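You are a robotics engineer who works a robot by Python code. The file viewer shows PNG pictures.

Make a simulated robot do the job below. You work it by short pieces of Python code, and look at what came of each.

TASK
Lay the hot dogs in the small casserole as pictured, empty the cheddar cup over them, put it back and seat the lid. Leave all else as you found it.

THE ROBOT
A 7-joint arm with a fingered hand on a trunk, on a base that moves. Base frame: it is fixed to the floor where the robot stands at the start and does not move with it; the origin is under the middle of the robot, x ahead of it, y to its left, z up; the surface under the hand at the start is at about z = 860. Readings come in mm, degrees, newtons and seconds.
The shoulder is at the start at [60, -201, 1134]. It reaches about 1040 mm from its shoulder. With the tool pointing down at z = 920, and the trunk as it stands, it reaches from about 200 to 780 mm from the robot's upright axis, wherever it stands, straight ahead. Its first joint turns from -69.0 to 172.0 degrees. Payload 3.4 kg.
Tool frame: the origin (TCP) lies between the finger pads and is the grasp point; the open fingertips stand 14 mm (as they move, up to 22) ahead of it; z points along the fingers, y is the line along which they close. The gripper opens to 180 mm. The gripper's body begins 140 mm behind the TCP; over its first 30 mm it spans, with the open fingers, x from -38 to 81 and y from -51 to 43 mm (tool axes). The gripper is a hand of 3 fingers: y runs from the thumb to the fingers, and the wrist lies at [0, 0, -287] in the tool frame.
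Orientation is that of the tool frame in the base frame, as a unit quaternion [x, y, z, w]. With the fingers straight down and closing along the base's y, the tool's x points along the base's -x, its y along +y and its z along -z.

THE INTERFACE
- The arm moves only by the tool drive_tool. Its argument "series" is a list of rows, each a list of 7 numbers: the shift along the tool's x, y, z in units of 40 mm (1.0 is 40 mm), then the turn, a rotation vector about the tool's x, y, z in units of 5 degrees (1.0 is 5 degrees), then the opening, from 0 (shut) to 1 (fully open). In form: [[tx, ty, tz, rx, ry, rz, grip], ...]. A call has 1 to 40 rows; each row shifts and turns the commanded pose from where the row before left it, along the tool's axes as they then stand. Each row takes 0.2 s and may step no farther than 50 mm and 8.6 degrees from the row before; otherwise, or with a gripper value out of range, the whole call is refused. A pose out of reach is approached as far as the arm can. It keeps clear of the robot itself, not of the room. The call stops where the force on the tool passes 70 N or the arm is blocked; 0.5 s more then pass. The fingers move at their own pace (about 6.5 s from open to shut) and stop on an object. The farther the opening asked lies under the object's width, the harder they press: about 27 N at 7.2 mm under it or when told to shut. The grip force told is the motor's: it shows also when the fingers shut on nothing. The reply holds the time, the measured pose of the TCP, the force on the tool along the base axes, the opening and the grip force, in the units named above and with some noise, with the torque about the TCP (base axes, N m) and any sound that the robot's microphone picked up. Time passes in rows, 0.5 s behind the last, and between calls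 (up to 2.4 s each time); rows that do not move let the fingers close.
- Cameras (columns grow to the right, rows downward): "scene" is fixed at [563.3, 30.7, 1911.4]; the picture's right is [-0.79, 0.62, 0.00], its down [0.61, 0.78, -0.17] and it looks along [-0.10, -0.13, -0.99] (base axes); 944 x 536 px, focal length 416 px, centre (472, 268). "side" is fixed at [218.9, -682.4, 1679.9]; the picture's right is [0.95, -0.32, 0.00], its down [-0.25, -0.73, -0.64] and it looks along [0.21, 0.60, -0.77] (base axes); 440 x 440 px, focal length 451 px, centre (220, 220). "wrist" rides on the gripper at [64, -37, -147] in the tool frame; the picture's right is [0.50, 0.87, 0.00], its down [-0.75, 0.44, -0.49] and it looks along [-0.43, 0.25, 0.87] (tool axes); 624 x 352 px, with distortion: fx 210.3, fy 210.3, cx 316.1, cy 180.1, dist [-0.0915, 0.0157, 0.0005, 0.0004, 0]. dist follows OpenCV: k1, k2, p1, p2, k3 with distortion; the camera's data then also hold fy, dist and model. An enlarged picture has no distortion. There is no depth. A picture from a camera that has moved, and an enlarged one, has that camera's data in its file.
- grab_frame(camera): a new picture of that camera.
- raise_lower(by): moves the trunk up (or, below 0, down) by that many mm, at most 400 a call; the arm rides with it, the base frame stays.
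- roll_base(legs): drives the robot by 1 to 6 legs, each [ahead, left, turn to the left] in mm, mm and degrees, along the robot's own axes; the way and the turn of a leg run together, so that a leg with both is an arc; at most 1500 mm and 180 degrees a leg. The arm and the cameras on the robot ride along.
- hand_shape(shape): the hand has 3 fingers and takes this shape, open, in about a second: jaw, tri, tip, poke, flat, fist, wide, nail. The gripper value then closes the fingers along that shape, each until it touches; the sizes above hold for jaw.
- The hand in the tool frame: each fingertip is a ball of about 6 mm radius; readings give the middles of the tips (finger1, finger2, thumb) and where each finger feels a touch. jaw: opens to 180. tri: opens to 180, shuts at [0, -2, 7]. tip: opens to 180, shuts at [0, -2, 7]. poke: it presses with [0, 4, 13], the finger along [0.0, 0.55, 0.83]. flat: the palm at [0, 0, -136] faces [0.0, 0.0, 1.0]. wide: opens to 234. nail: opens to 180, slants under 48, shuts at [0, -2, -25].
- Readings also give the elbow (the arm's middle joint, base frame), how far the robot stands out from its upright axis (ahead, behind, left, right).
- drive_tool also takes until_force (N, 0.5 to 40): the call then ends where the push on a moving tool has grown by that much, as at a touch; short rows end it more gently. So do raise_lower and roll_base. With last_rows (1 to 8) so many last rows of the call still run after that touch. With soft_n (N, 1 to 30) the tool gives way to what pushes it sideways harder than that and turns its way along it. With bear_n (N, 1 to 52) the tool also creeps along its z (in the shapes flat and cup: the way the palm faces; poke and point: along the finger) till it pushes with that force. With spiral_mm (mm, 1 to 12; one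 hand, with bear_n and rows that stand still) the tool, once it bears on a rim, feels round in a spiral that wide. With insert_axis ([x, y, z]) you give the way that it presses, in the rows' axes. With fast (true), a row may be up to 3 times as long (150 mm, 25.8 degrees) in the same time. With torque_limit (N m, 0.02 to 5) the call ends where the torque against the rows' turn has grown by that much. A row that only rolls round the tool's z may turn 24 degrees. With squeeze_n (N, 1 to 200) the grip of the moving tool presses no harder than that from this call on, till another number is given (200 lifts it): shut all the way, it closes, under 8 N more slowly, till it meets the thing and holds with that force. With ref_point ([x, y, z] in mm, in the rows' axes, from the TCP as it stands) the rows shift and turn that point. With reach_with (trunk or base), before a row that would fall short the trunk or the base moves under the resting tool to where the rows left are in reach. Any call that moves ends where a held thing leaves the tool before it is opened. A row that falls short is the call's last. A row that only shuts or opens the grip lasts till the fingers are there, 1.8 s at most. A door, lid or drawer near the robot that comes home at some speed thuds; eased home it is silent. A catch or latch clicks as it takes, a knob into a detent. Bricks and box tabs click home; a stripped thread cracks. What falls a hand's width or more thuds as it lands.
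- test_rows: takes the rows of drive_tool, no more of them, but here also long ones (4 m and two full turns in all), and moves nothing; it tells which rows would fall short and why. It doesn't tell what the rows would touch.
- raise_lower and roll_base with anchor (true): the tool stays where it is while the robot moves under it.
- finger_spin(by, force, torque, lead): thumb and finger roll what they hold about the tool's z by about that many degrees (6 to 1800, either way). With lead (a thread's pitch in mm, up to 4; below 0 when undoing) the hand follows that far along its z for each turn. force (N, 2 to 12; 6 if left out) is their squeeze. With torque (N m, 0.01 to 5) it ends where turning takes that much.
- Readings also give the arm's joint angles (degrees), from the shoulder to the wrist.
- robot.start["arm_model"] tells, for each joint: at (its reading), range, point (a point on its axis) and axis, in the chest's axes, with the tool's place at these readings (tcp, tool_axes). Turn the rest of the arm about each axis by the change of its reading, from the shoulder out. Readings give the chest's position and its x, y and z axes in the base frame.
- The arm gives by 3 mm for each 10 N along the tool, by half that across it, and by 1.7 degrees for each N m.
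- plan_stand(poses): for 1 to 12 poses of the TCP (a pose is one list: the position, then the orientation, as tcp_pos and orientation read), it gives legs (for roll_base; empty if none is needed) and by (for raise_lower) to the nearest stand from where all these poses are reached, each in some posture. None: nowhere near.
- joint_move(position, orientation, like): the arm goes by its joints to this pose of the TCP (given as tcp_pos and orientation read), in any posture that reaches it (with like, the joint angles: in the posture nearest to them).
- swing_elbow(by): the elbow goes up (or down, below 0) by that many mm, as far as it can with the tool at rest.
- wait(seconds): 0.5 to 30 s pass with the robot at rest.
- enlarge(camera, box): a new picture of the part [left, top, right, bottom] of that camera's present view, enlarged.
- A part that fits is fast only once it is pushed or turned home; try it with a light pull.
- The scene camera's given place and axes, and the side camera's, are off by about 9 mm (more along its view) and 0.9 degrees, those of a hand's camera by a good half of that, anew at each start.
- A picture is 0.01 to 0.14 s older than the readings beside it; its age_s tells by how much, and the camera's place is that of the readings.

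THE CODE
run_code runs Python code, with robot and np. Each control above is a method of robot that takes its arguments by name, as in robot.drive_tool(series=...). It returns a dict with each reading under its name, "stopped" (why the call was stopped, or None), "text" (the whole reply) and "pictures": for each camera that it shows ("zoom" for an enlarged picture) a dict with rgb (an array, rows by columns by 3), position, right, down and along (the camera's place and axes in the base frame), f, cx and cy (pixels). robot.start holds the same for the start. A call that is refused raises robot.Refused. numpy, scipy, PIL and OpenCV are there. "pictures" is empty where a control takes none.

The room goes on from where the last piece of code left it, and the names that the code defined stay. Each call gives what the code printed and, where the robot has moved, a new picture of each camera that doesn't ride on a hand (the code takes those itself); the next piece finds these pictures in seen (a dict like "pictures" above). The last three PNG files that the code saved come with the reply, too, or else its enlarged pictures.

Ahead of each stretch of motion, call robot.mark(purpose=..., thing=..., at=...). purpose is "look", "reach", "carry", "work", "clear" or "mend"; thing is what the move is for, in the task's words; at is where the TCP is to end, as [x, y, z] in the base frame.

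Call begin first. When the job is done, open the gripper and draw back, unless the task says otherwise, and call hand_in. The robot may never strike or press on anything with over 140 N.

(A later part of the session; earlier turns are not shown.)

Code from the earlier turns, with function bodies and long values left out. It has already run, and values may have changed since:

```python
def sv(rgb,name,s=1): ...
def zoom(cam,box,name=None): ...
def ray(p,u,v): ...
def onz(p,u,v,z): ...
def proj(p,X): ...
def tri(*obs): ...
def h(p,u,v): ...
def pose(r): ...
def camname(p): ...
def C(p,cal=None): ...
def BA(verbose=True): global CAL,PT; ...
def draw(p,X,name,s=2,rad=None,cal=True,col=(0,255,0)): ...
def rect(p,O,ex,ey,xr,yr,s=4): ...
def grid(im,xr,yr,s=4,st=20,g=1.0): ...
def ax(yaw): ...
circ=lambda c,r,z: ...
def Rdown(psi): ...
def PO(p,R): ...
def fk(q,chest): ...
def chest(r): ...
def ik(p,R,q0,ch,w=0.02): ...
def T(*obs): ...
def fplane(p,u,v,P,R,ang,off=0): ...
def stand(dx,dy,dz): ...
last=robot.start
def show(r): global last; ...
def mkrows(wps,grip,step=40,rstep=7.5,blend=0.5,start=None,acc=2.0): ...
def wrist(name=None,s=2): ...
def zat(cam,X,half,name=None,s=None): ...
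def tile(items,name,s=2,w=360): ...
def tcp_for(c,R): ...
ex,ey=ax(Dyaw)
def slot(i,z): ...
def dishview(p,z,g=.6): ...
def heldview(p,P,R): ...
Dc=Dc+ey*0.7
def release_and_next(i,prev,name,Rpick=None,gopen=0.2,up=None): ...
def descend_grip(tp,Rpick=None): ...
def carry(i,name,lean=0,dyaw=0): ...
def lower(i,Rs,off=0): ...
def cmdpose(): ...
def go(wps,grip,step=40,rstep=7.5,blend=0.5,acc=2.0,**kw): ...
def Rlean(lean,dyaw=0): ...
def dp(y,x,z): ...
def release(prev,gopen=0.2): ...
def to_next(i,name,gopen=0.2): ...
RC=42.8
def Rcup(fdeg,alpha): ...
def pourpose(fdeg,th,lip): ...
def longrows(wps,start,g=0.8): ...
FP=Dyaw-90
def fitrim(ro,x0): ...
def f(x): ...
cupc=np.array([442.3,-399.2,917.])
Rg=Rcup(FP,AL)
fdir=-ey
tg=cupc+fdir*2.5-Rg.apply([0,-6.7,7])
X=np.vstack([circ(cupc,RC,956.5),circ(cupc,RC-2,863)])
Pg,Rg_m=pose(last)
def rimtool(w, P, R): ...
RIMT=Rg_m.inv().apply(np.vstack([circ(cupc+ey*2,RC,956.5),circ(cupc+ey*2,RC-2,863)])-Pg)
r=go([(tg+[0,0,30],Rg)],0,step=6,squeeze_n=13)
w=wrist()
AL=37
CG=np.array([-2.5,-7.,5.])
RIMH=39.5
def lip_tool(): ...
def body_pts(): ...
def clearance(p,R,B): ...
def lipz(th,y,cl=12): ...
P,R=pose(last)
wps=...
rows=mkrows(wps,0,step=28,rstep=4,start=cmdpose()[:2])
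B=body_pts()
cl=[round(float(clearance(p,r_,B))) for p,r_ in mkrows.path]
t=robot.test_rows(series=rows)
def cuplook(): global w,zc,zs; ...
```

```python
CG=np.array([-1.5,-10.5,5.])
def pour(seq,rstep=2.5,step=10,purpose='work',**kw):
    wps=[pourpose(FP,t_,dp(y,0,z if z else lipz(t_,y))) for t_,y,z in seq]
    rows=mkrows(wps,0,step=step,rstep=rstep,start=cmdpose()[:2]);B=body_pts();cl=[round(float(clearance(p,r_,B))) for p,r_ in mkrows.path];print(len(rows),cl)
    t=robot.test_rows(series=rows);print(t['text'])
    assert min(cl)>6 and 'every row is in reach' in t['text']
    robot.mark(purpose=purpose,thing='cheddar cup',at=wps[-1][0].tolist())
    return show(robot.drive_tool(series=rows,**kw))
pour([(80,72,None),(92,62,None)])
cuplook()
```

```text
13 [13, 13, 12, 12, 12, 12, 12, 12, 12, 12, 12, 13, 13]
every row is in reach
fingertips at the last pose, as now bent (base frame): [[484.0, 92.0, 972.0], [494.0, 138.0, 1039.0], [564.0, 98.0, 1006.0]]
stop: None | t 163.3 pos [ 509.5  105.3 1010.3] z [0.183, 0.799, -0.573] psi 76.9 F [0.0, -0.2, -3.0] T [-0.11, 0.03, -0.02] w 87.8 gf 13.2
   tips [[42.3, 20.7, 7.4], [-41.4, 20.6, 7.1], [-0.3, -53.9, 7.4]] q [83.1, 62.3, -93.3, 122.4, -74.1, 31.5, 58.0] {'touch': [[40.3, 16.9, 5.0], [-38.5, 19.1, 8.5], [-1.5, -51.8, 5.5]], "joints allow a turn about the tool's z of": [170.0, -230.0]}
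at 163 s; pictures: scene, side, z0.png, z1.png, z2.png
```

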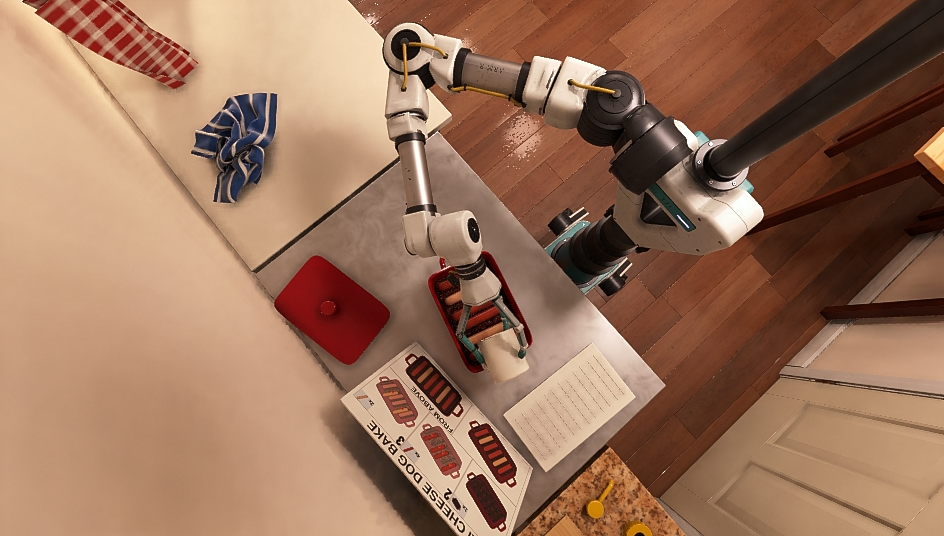

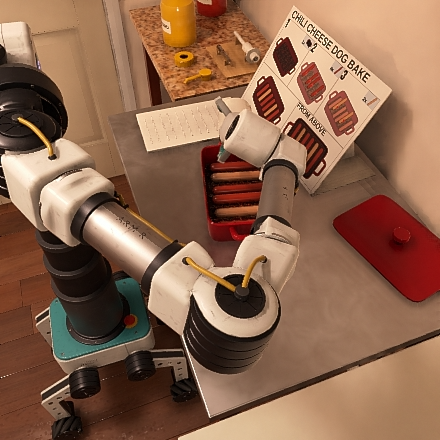

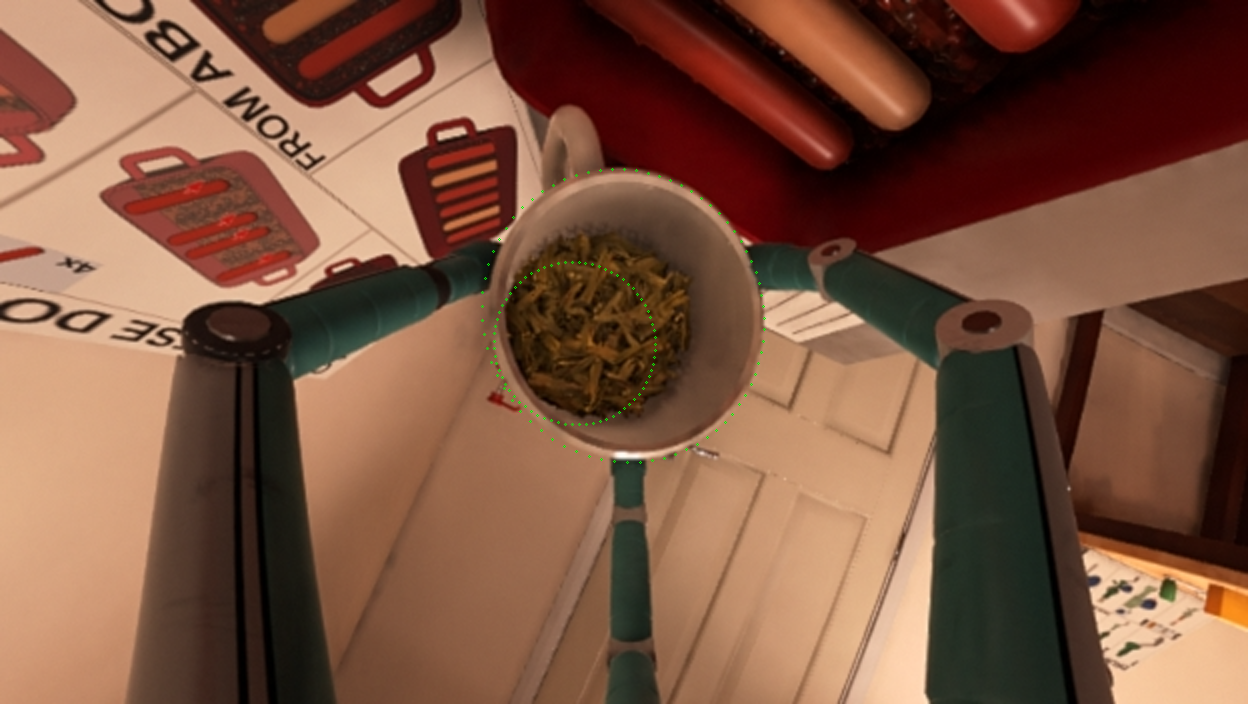

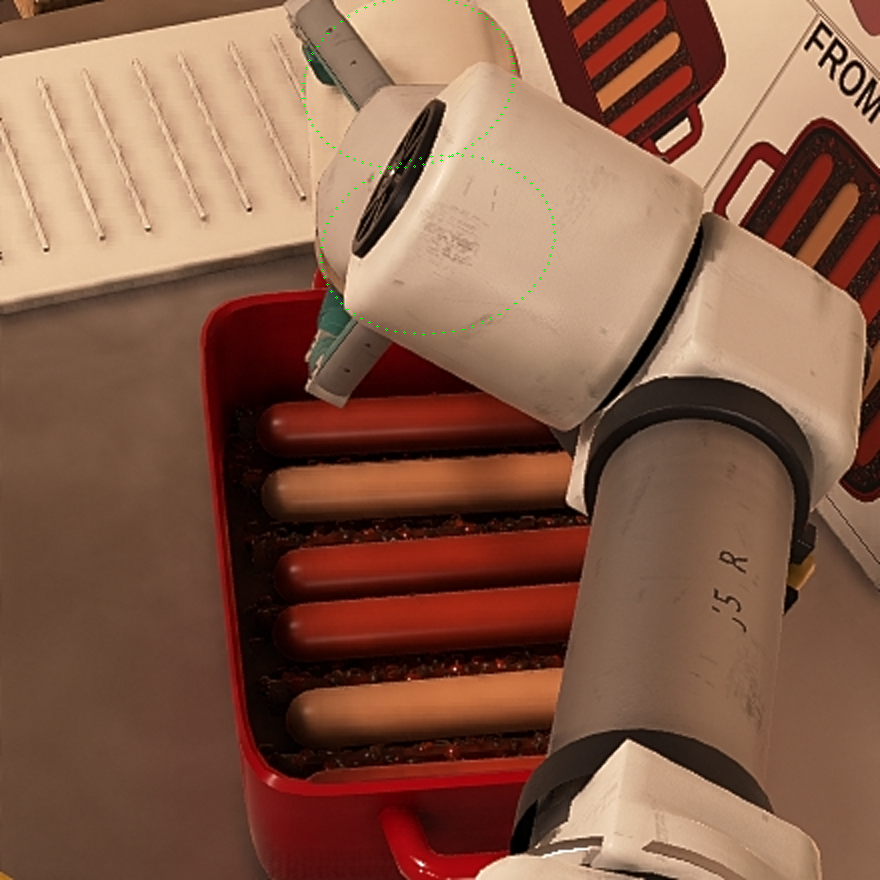

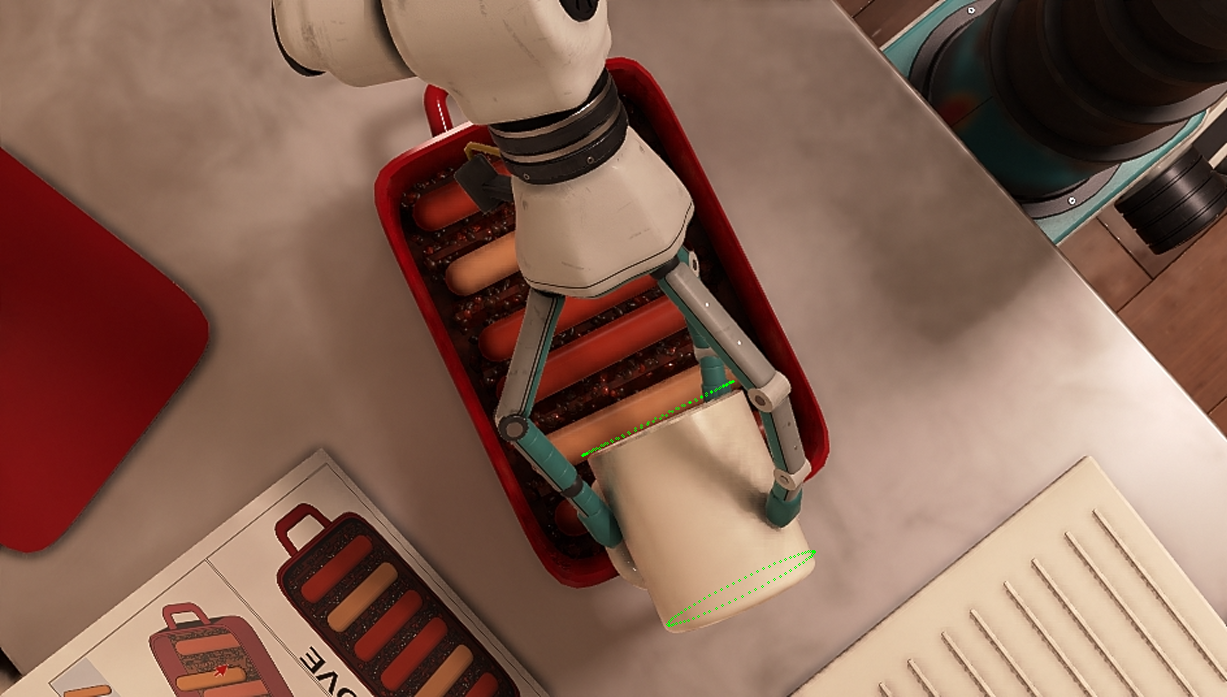

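```python
pour([(105,58,None)],rstep=2)
cuplook()
```

```text
9 [13, 12, 12, 12, 12, 12, 12, 13, 13]
every row is in reach
fingertips at the last pose, as now bent (base frame): [[483.0, 86.0, 961.0], [490.0, 116.0, 1038.0], [561.0, 84.0, 1000.0]]
stop: None | t 165.6 pos [ 505.9   90.3 1002.9] z [0.208, 0.903, -0.376] psi 76.9 F [0.1, -0.5, -2.7] T [-0.09, 0.03, 0.01] w 87.8 gf 12.8
   tips [[40.4, 20.4, 6.7], [-41.4, 20.6, 7.1], [-0.3, -53.9, 7.4]] q [60.4, 68.3, -83.0, 122.8, -51.6, 22.0, 22.6] {'touch': [[40.2, 19.1, 5.3], [-38.8, 18.0, 8.4], [-1.2, -51.2, 5.8]], "joints allow a turn about the tool's z of": [340.0, -210.0]}
at 168 s; pictures: scene, side, z0.png, z1.png, z2.png
```

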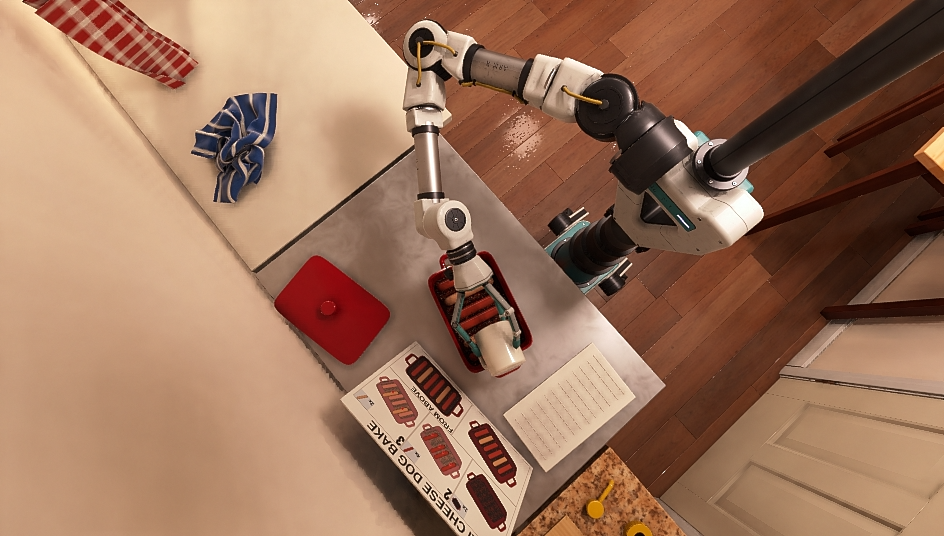

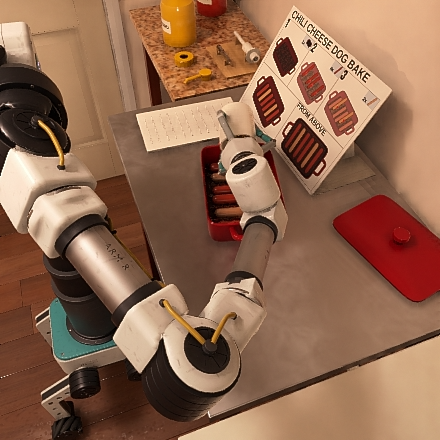

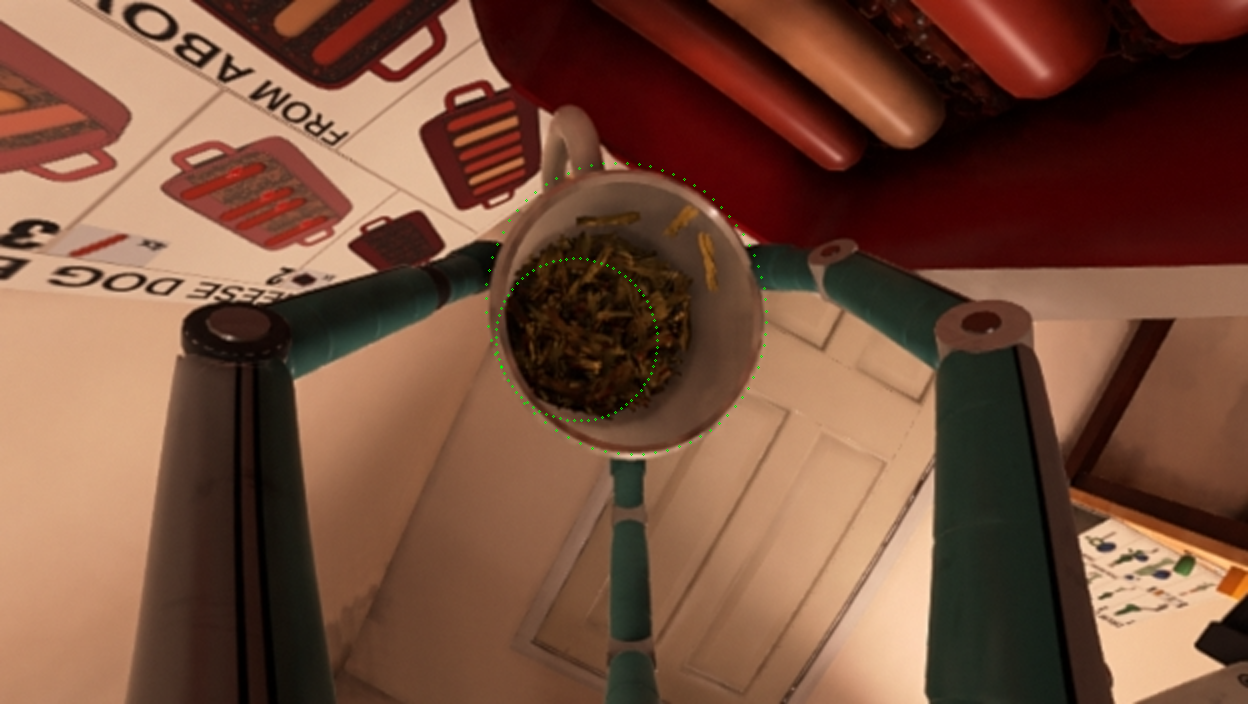

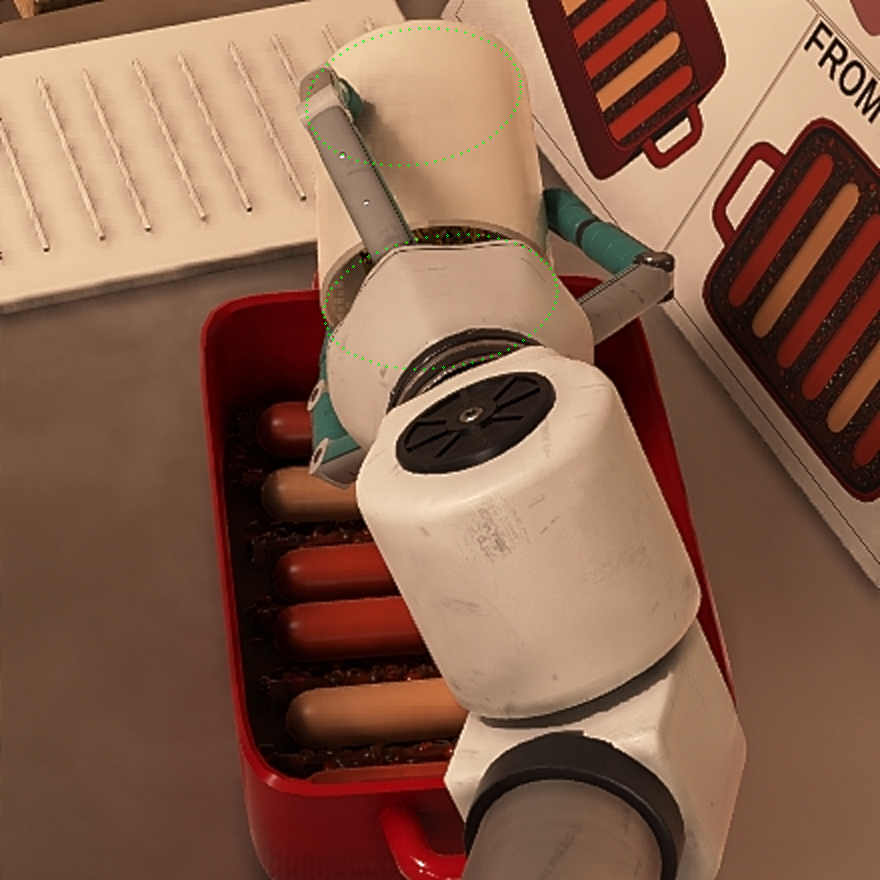

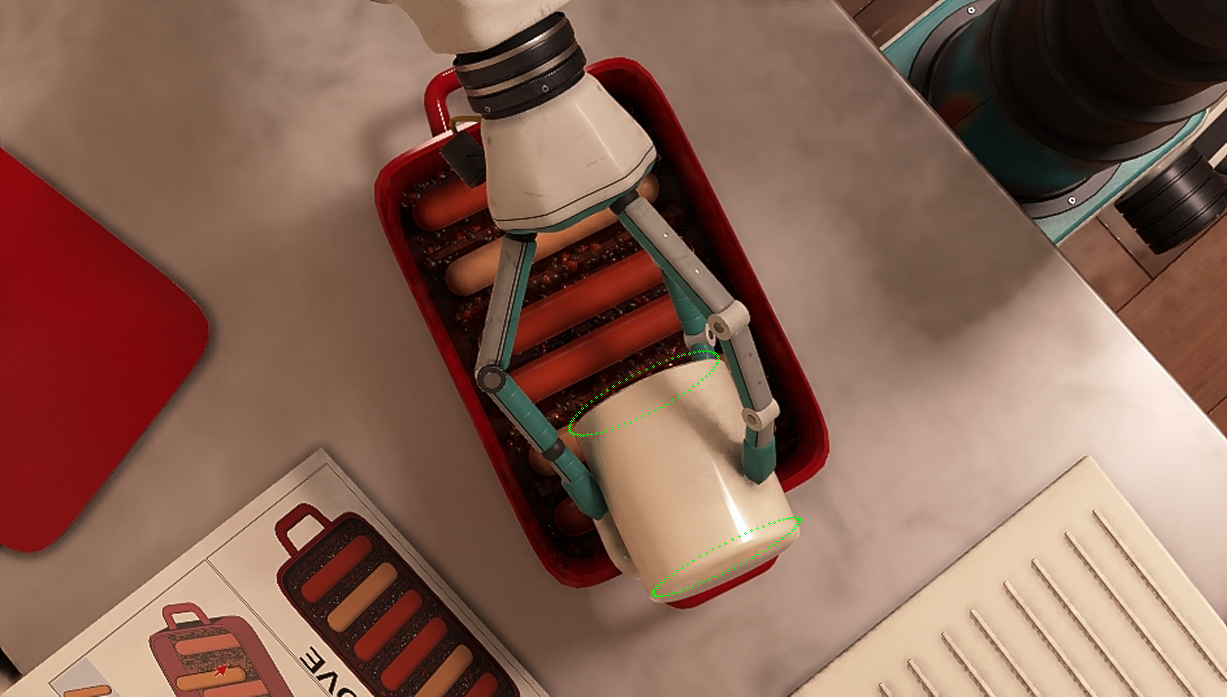

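```python
print(last['elbow'])
pour([(117,58,None)],rstep=2);print(last['elbow'])
def cuplook2():
    global w,zc
    w=zoom('wrist',[200,20,440,250]);sv(255*(w['rgb']/255.)**.7,'z0.png',2);zc=zat('scene',dp(0,0,930),85,'z1.png')
cuplook2()
```

```text
[247.9, -464.2, 1143.5]
8 [13, 13, 14, 14, 15, 16, 17, 16]
every row is in reach
fingertips at the last pose, as now bent (base frame): [[482.0, 83.0, 956.0], [486.0, 97.0, 1037.0], [558.0, 73.0, 996.0]]
stop: None | t 170.0 pos [502.9  78.7 996.8] z [0.229, 0.958, -0.176] psi 76.4 F [0.2, 0.5, -4.0] T [-0.09, 0.0, -0.02] w 82.8 gf 13.0
   tips [[38.1, 23.9, 6.7], [-37.1, 25.5, 6.4], [0.1, -52.0, 6.1]] q [31.7, 67.1, -63.2, 122.4, -28.2, 22.5, -11.4] {'touch': [[35.8, 20.4, 5.0], [-34.8, 23.0, 7.9], [-1.0, -47.7, 6.0]], "joints allow a turn about the tool's z of": [260.0, -200.0]}
[199.6, -461.3, 1087.0]
at 171 s; pictures: scene, side, z0.png, z1.png
```

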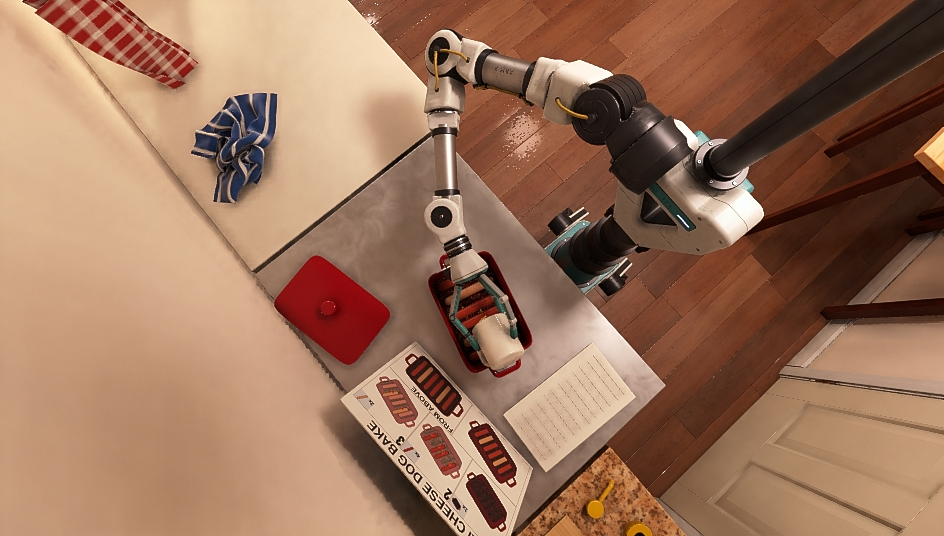

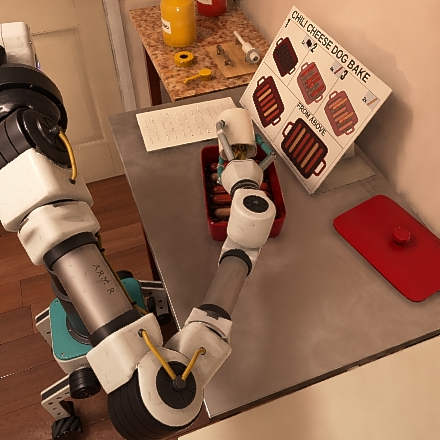

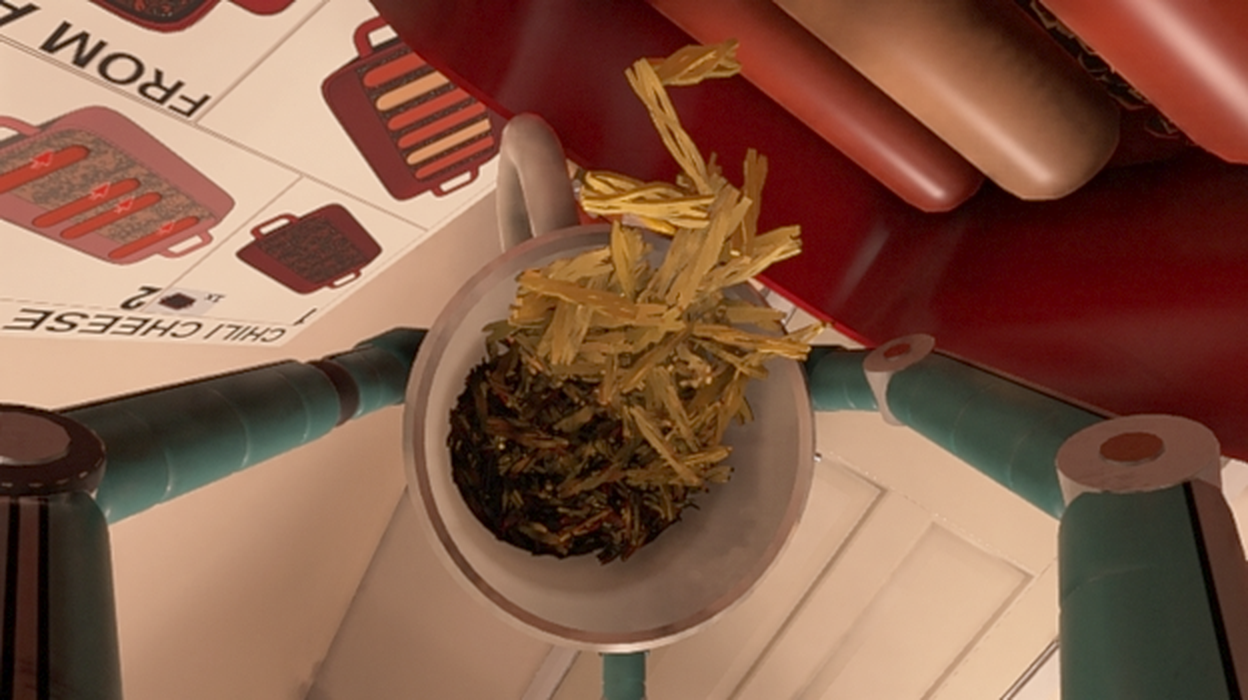

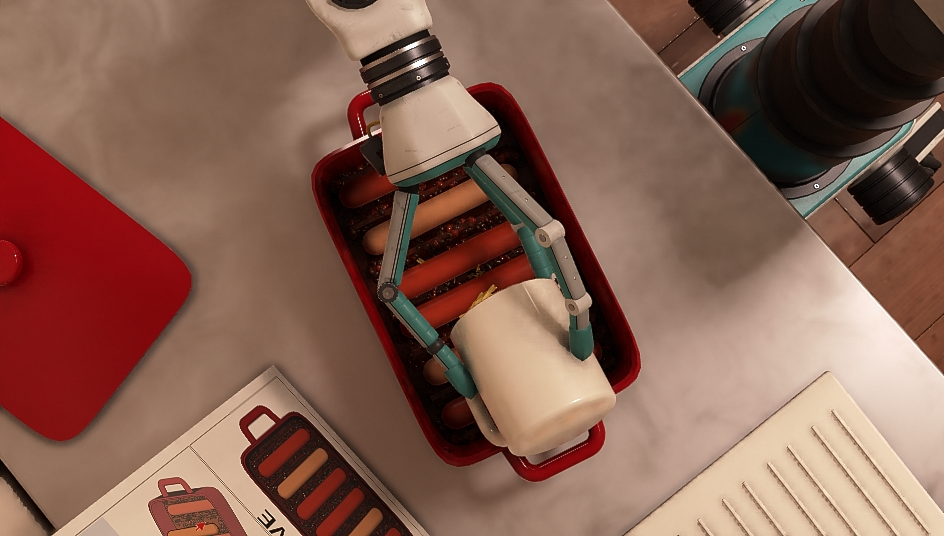

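```python
wps=[pourpose(FP,118,dp(5,0,958))]
robot.mark(purpose='work',thing='cheddar cup',at=wps[-1][0].tolist())
show(robot.drive_tool(series=mkrows(wps,0,step=10,rstep=2)));print(last['elbow'])
cuplook2();zat('side',dp(0,0,920),60,'z2.png');
```

```text
stop: None | t 173.8 pos [ 491.    26.4 1013.8] z [0.219, 0.963, -0.156] psi 77.8 F [-1.0, -0.6, -2.9] T [-0.07, 0.04, -0.01] w 84.0 gf 13.8
   tips [[36.8, 23.4, 6.8], [-38.2, 25.4, 7.5], [-0.5, -53.1, 6.1]] q [22.5, 75.0, -53.8, 124.2, -18.9, 28.9, -19.7] {'touch': [[35.1, 19.6, 5.2], [-36.0, 21.7, 7.5], [-1.7, -48.7, 5.9]], "joints allow a turn about the tool's z of": [220.0, -190.0]}
[160.7, -479.3, 1121.4]
at 174 s; pictures: scene, side, z0.png, z1.png, z2.png
```

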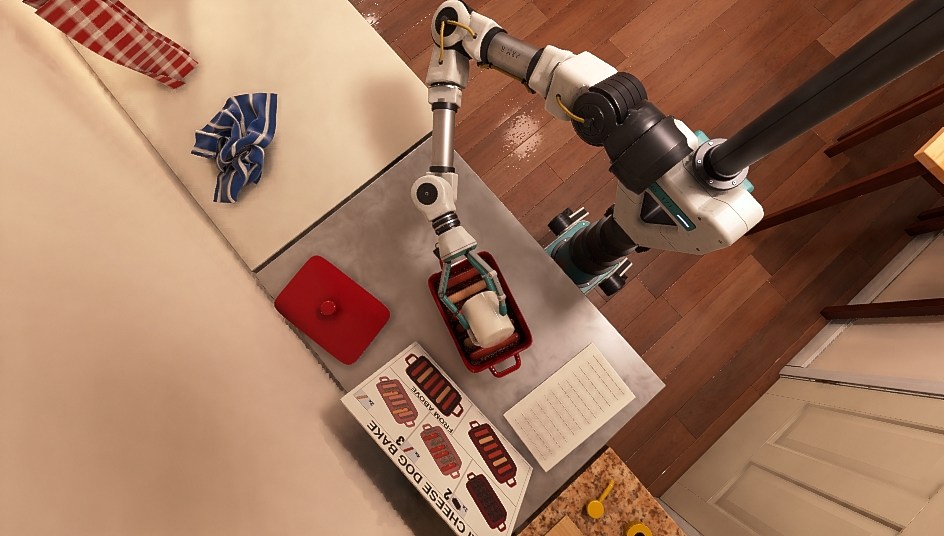

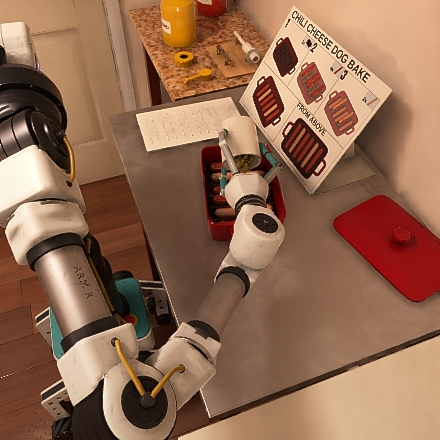

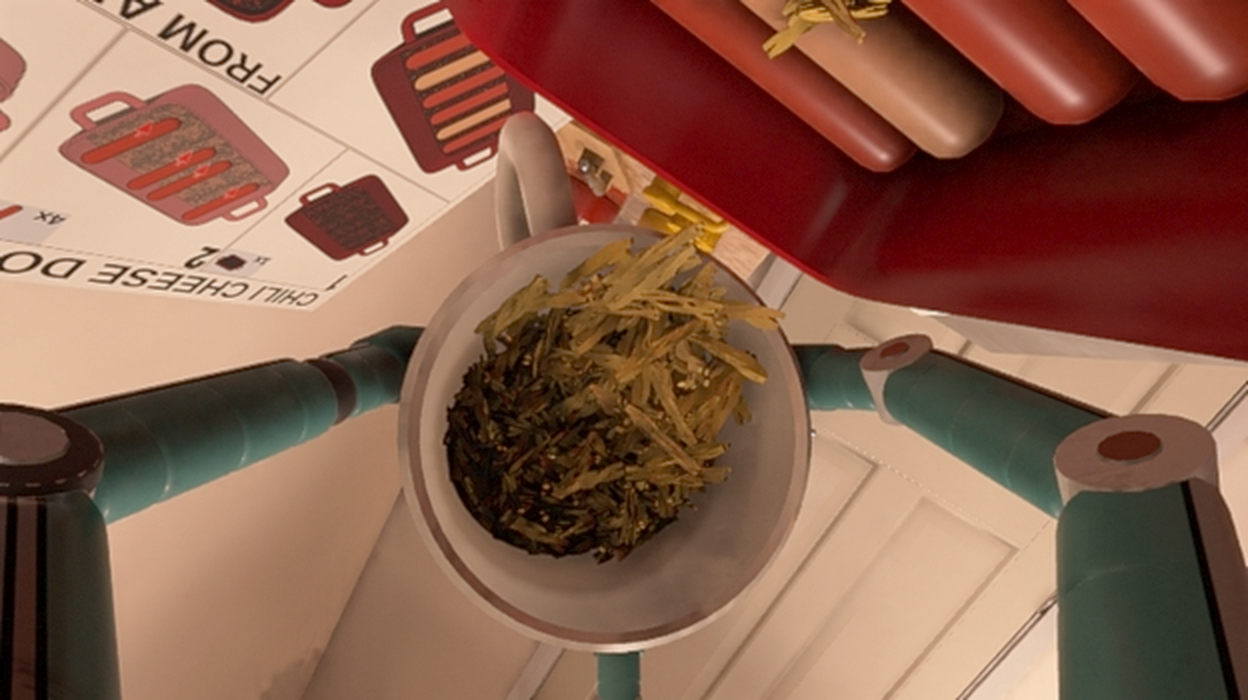

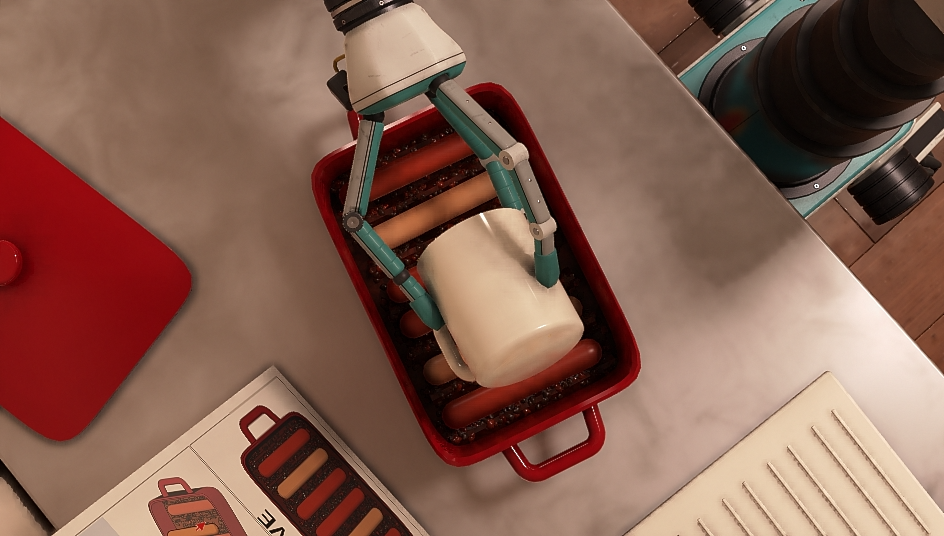

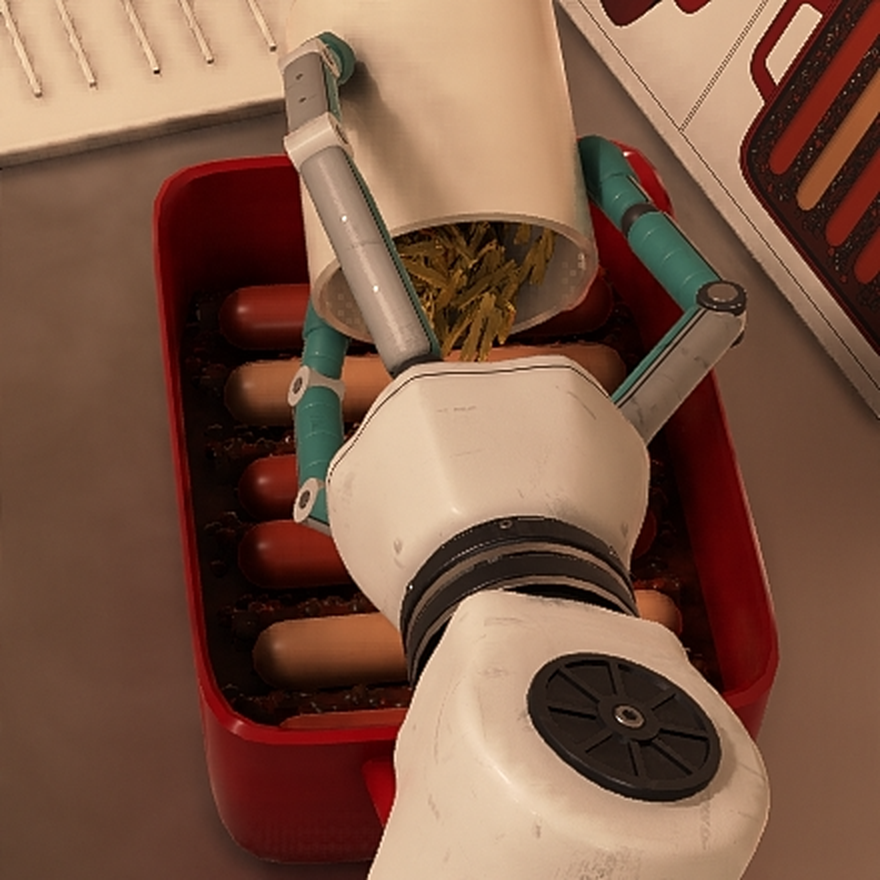

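```python
_bp=body_pts
def body_pts(): return np.vstack([_bp(),[(100,y,-287+z,20) for y in(-60,-30,0,30,60) for z in (-35,0,35)]])
for th_,y in [(120,-30),(122,-55),(124,0),(126,40),(128,80),(132,0),(135,-40),(140,0),(145,0)]: print(th_,y,lipz(th_,y))
pour([(122,-55,max(962,lipz(122,-55))),(125,10,lipz(125,10)+2),(128,80,lipz(128,80)+2)],rstep=2,step=14);print(last['elbow'])
cuplook2();zat('side',dp(0,0,920),75,'z2.png');
```

```text
120 -30 948.0
122 -55 954.0
124 0 964.0
126 40 974.0
128 80 1006.0
132 0 986.0
135 -40 984.0
140 0 1010.0
145 0 1036.0
17 [22, 21, 21, 23, 22, 22, 23, 20, 17, 18, 16, 20, 27, 22, 16, 15, 15]
every row is in reach
fingertips at the last pose, as now bent (base frame): [[485.0, 102.0, 1028.0], [483.0, 101.0, 1103.0], [559.0, 83.0, 1065.0]]
stop: None | t 177.6 pos [ 503.8   89.4 1065.2] z [0.229, 0.973, 0.015] psi -92.8 F [-0.3, 0.4, -3.3] T [-0.03, 0.05, -0.02] w 84.3 gf 12.8
   tips [[37.9, 21.8, 6.8], [-37.8, 24.7, 7.0], [-0.1, -53.0, 7.2]] q [27.5, 64.8, -56.8, 126.2, -14.3, 22.5, -22.9] {'touch': [[36.0, 19.4, 4.7], [-36.0, 20.9, 8.2], [-1.0, -49.6, 5.9]], "joints allow a turn about the tool's z of": [260.0, -200.0]}
[196.6, -453.8, 1072.4]
at 180 s; pictures: scene, side, z0.png, z1.png, z2.png
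```

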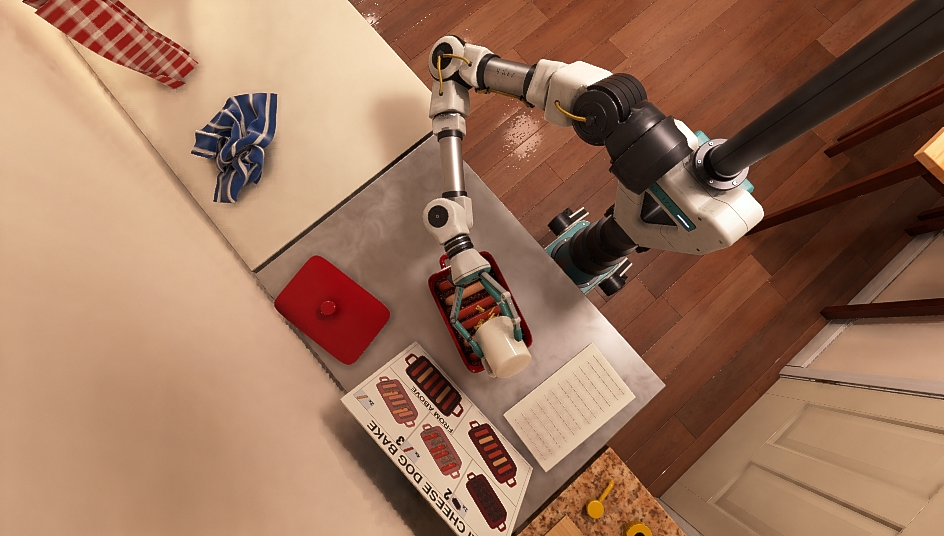

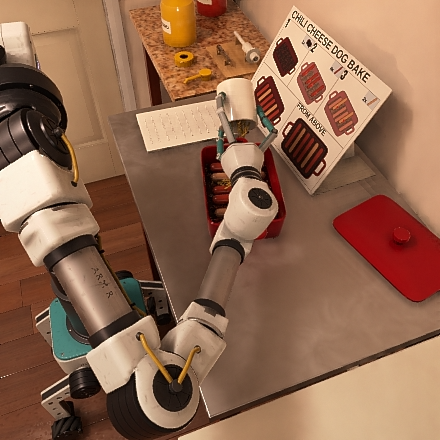

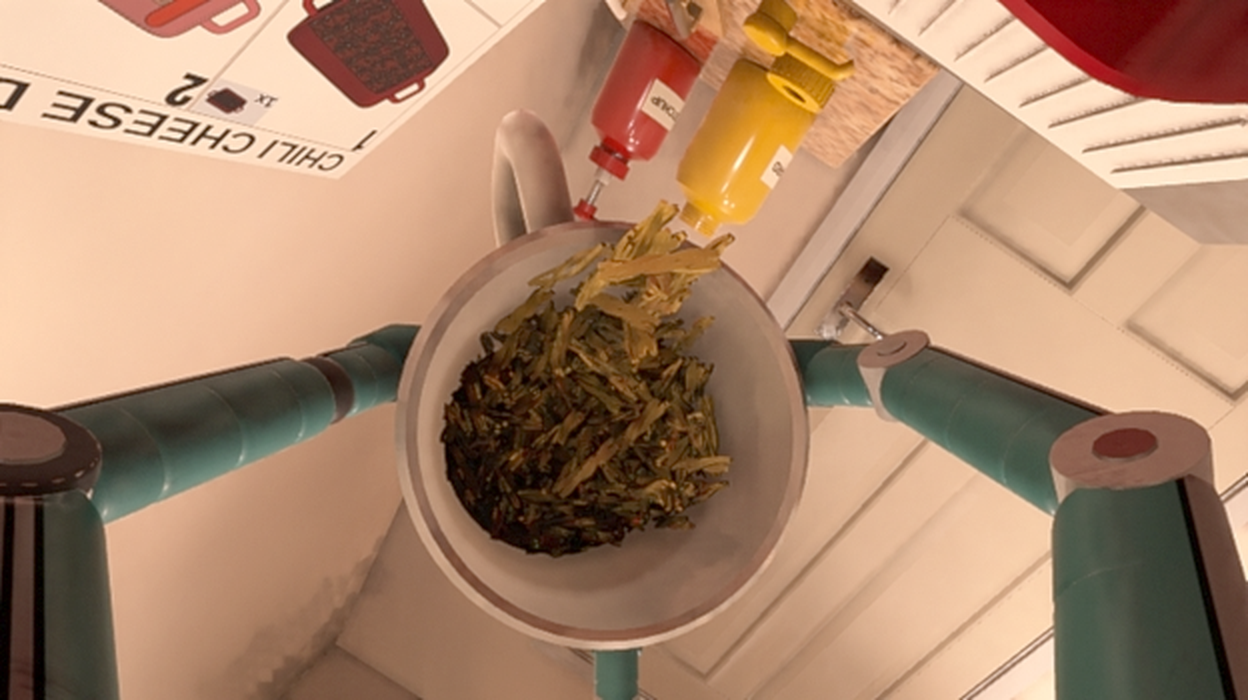

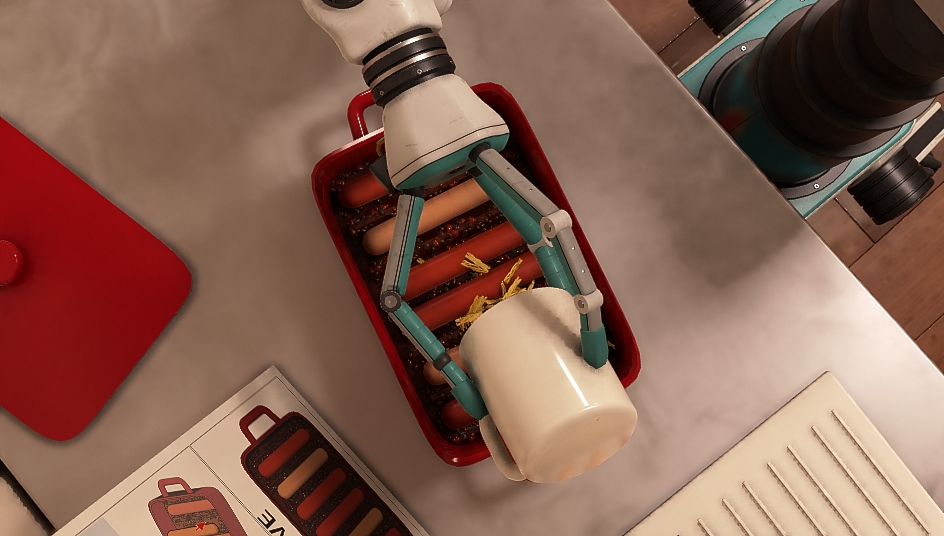

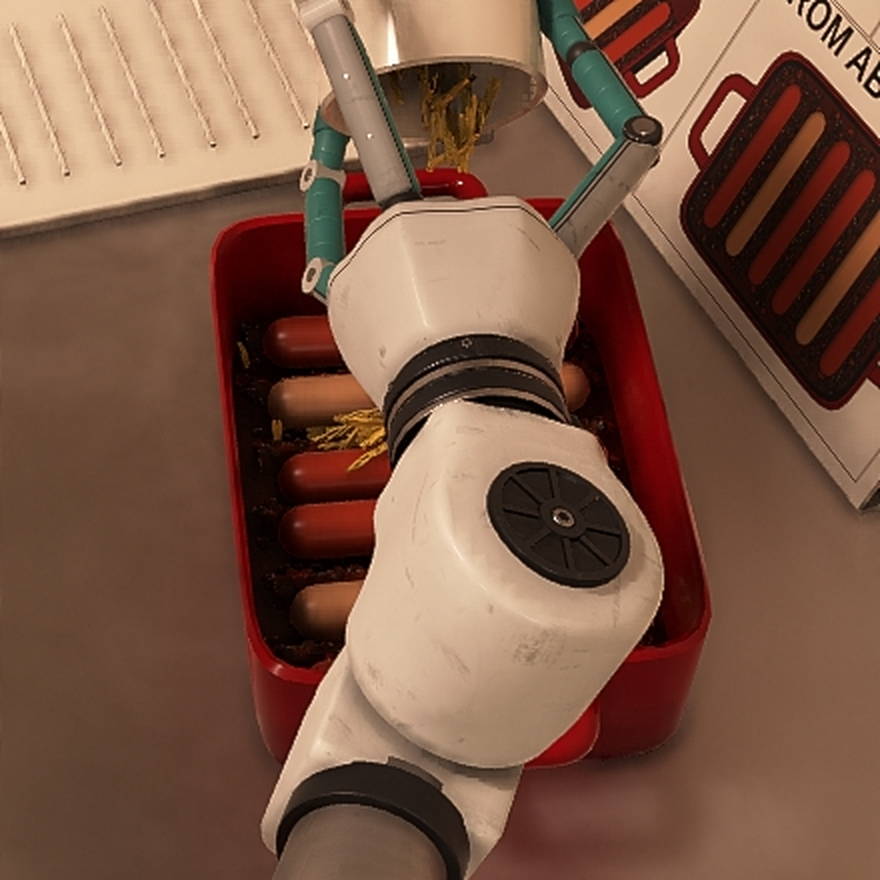

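```python
pour([(128,50,lipz(128,55)+2),(129,25,None),(134,-35,None)],rstep=1,step=11);print(last['elbow'])
cuplook2();zat('side',dp(0,0,920),75,'z2.png');
```

```text
15 [14, 10, 8, 10, 15, 10, 10, 11, 12, 13, 11, 9, 10, 12, 13]
every row is in reach
fingertips at the last pose, as now bent (base frame): [[460.0, -12.0, 1001.0], [455.0, -21.0, 1077.0], [532.0, -34.0, 1039.0]]
stop: None | t 183.0 pos [ 478.4  -27.6 1037.6] z [0.229, 0.966, 0.122] psi -101.4 F [-0.1, 0.5, -3.5] T [-0.05, 0.01, 0.0] w 84.0 gf 12.9
   tips [[37.9, 21.8, 6.8], [-37.8, 24.7, 7.0], [-0.1, -53.0, 7.2]] q [1.0, 76.7, -38.8, 122.0, 4.7, 44.2, -45.5] {'touch': [[36.1, 18.7, 6.2], [-35.8, 20.5, 8.6], [-1.1, -50.2, 5.7]], "joints allow a turn about the tool's z of": [230.0, -190.0]}
[125.8, -487.7, 1127.9]
at 183 s; pictures: scene, side, z0.png, z1.png, z2.png
```

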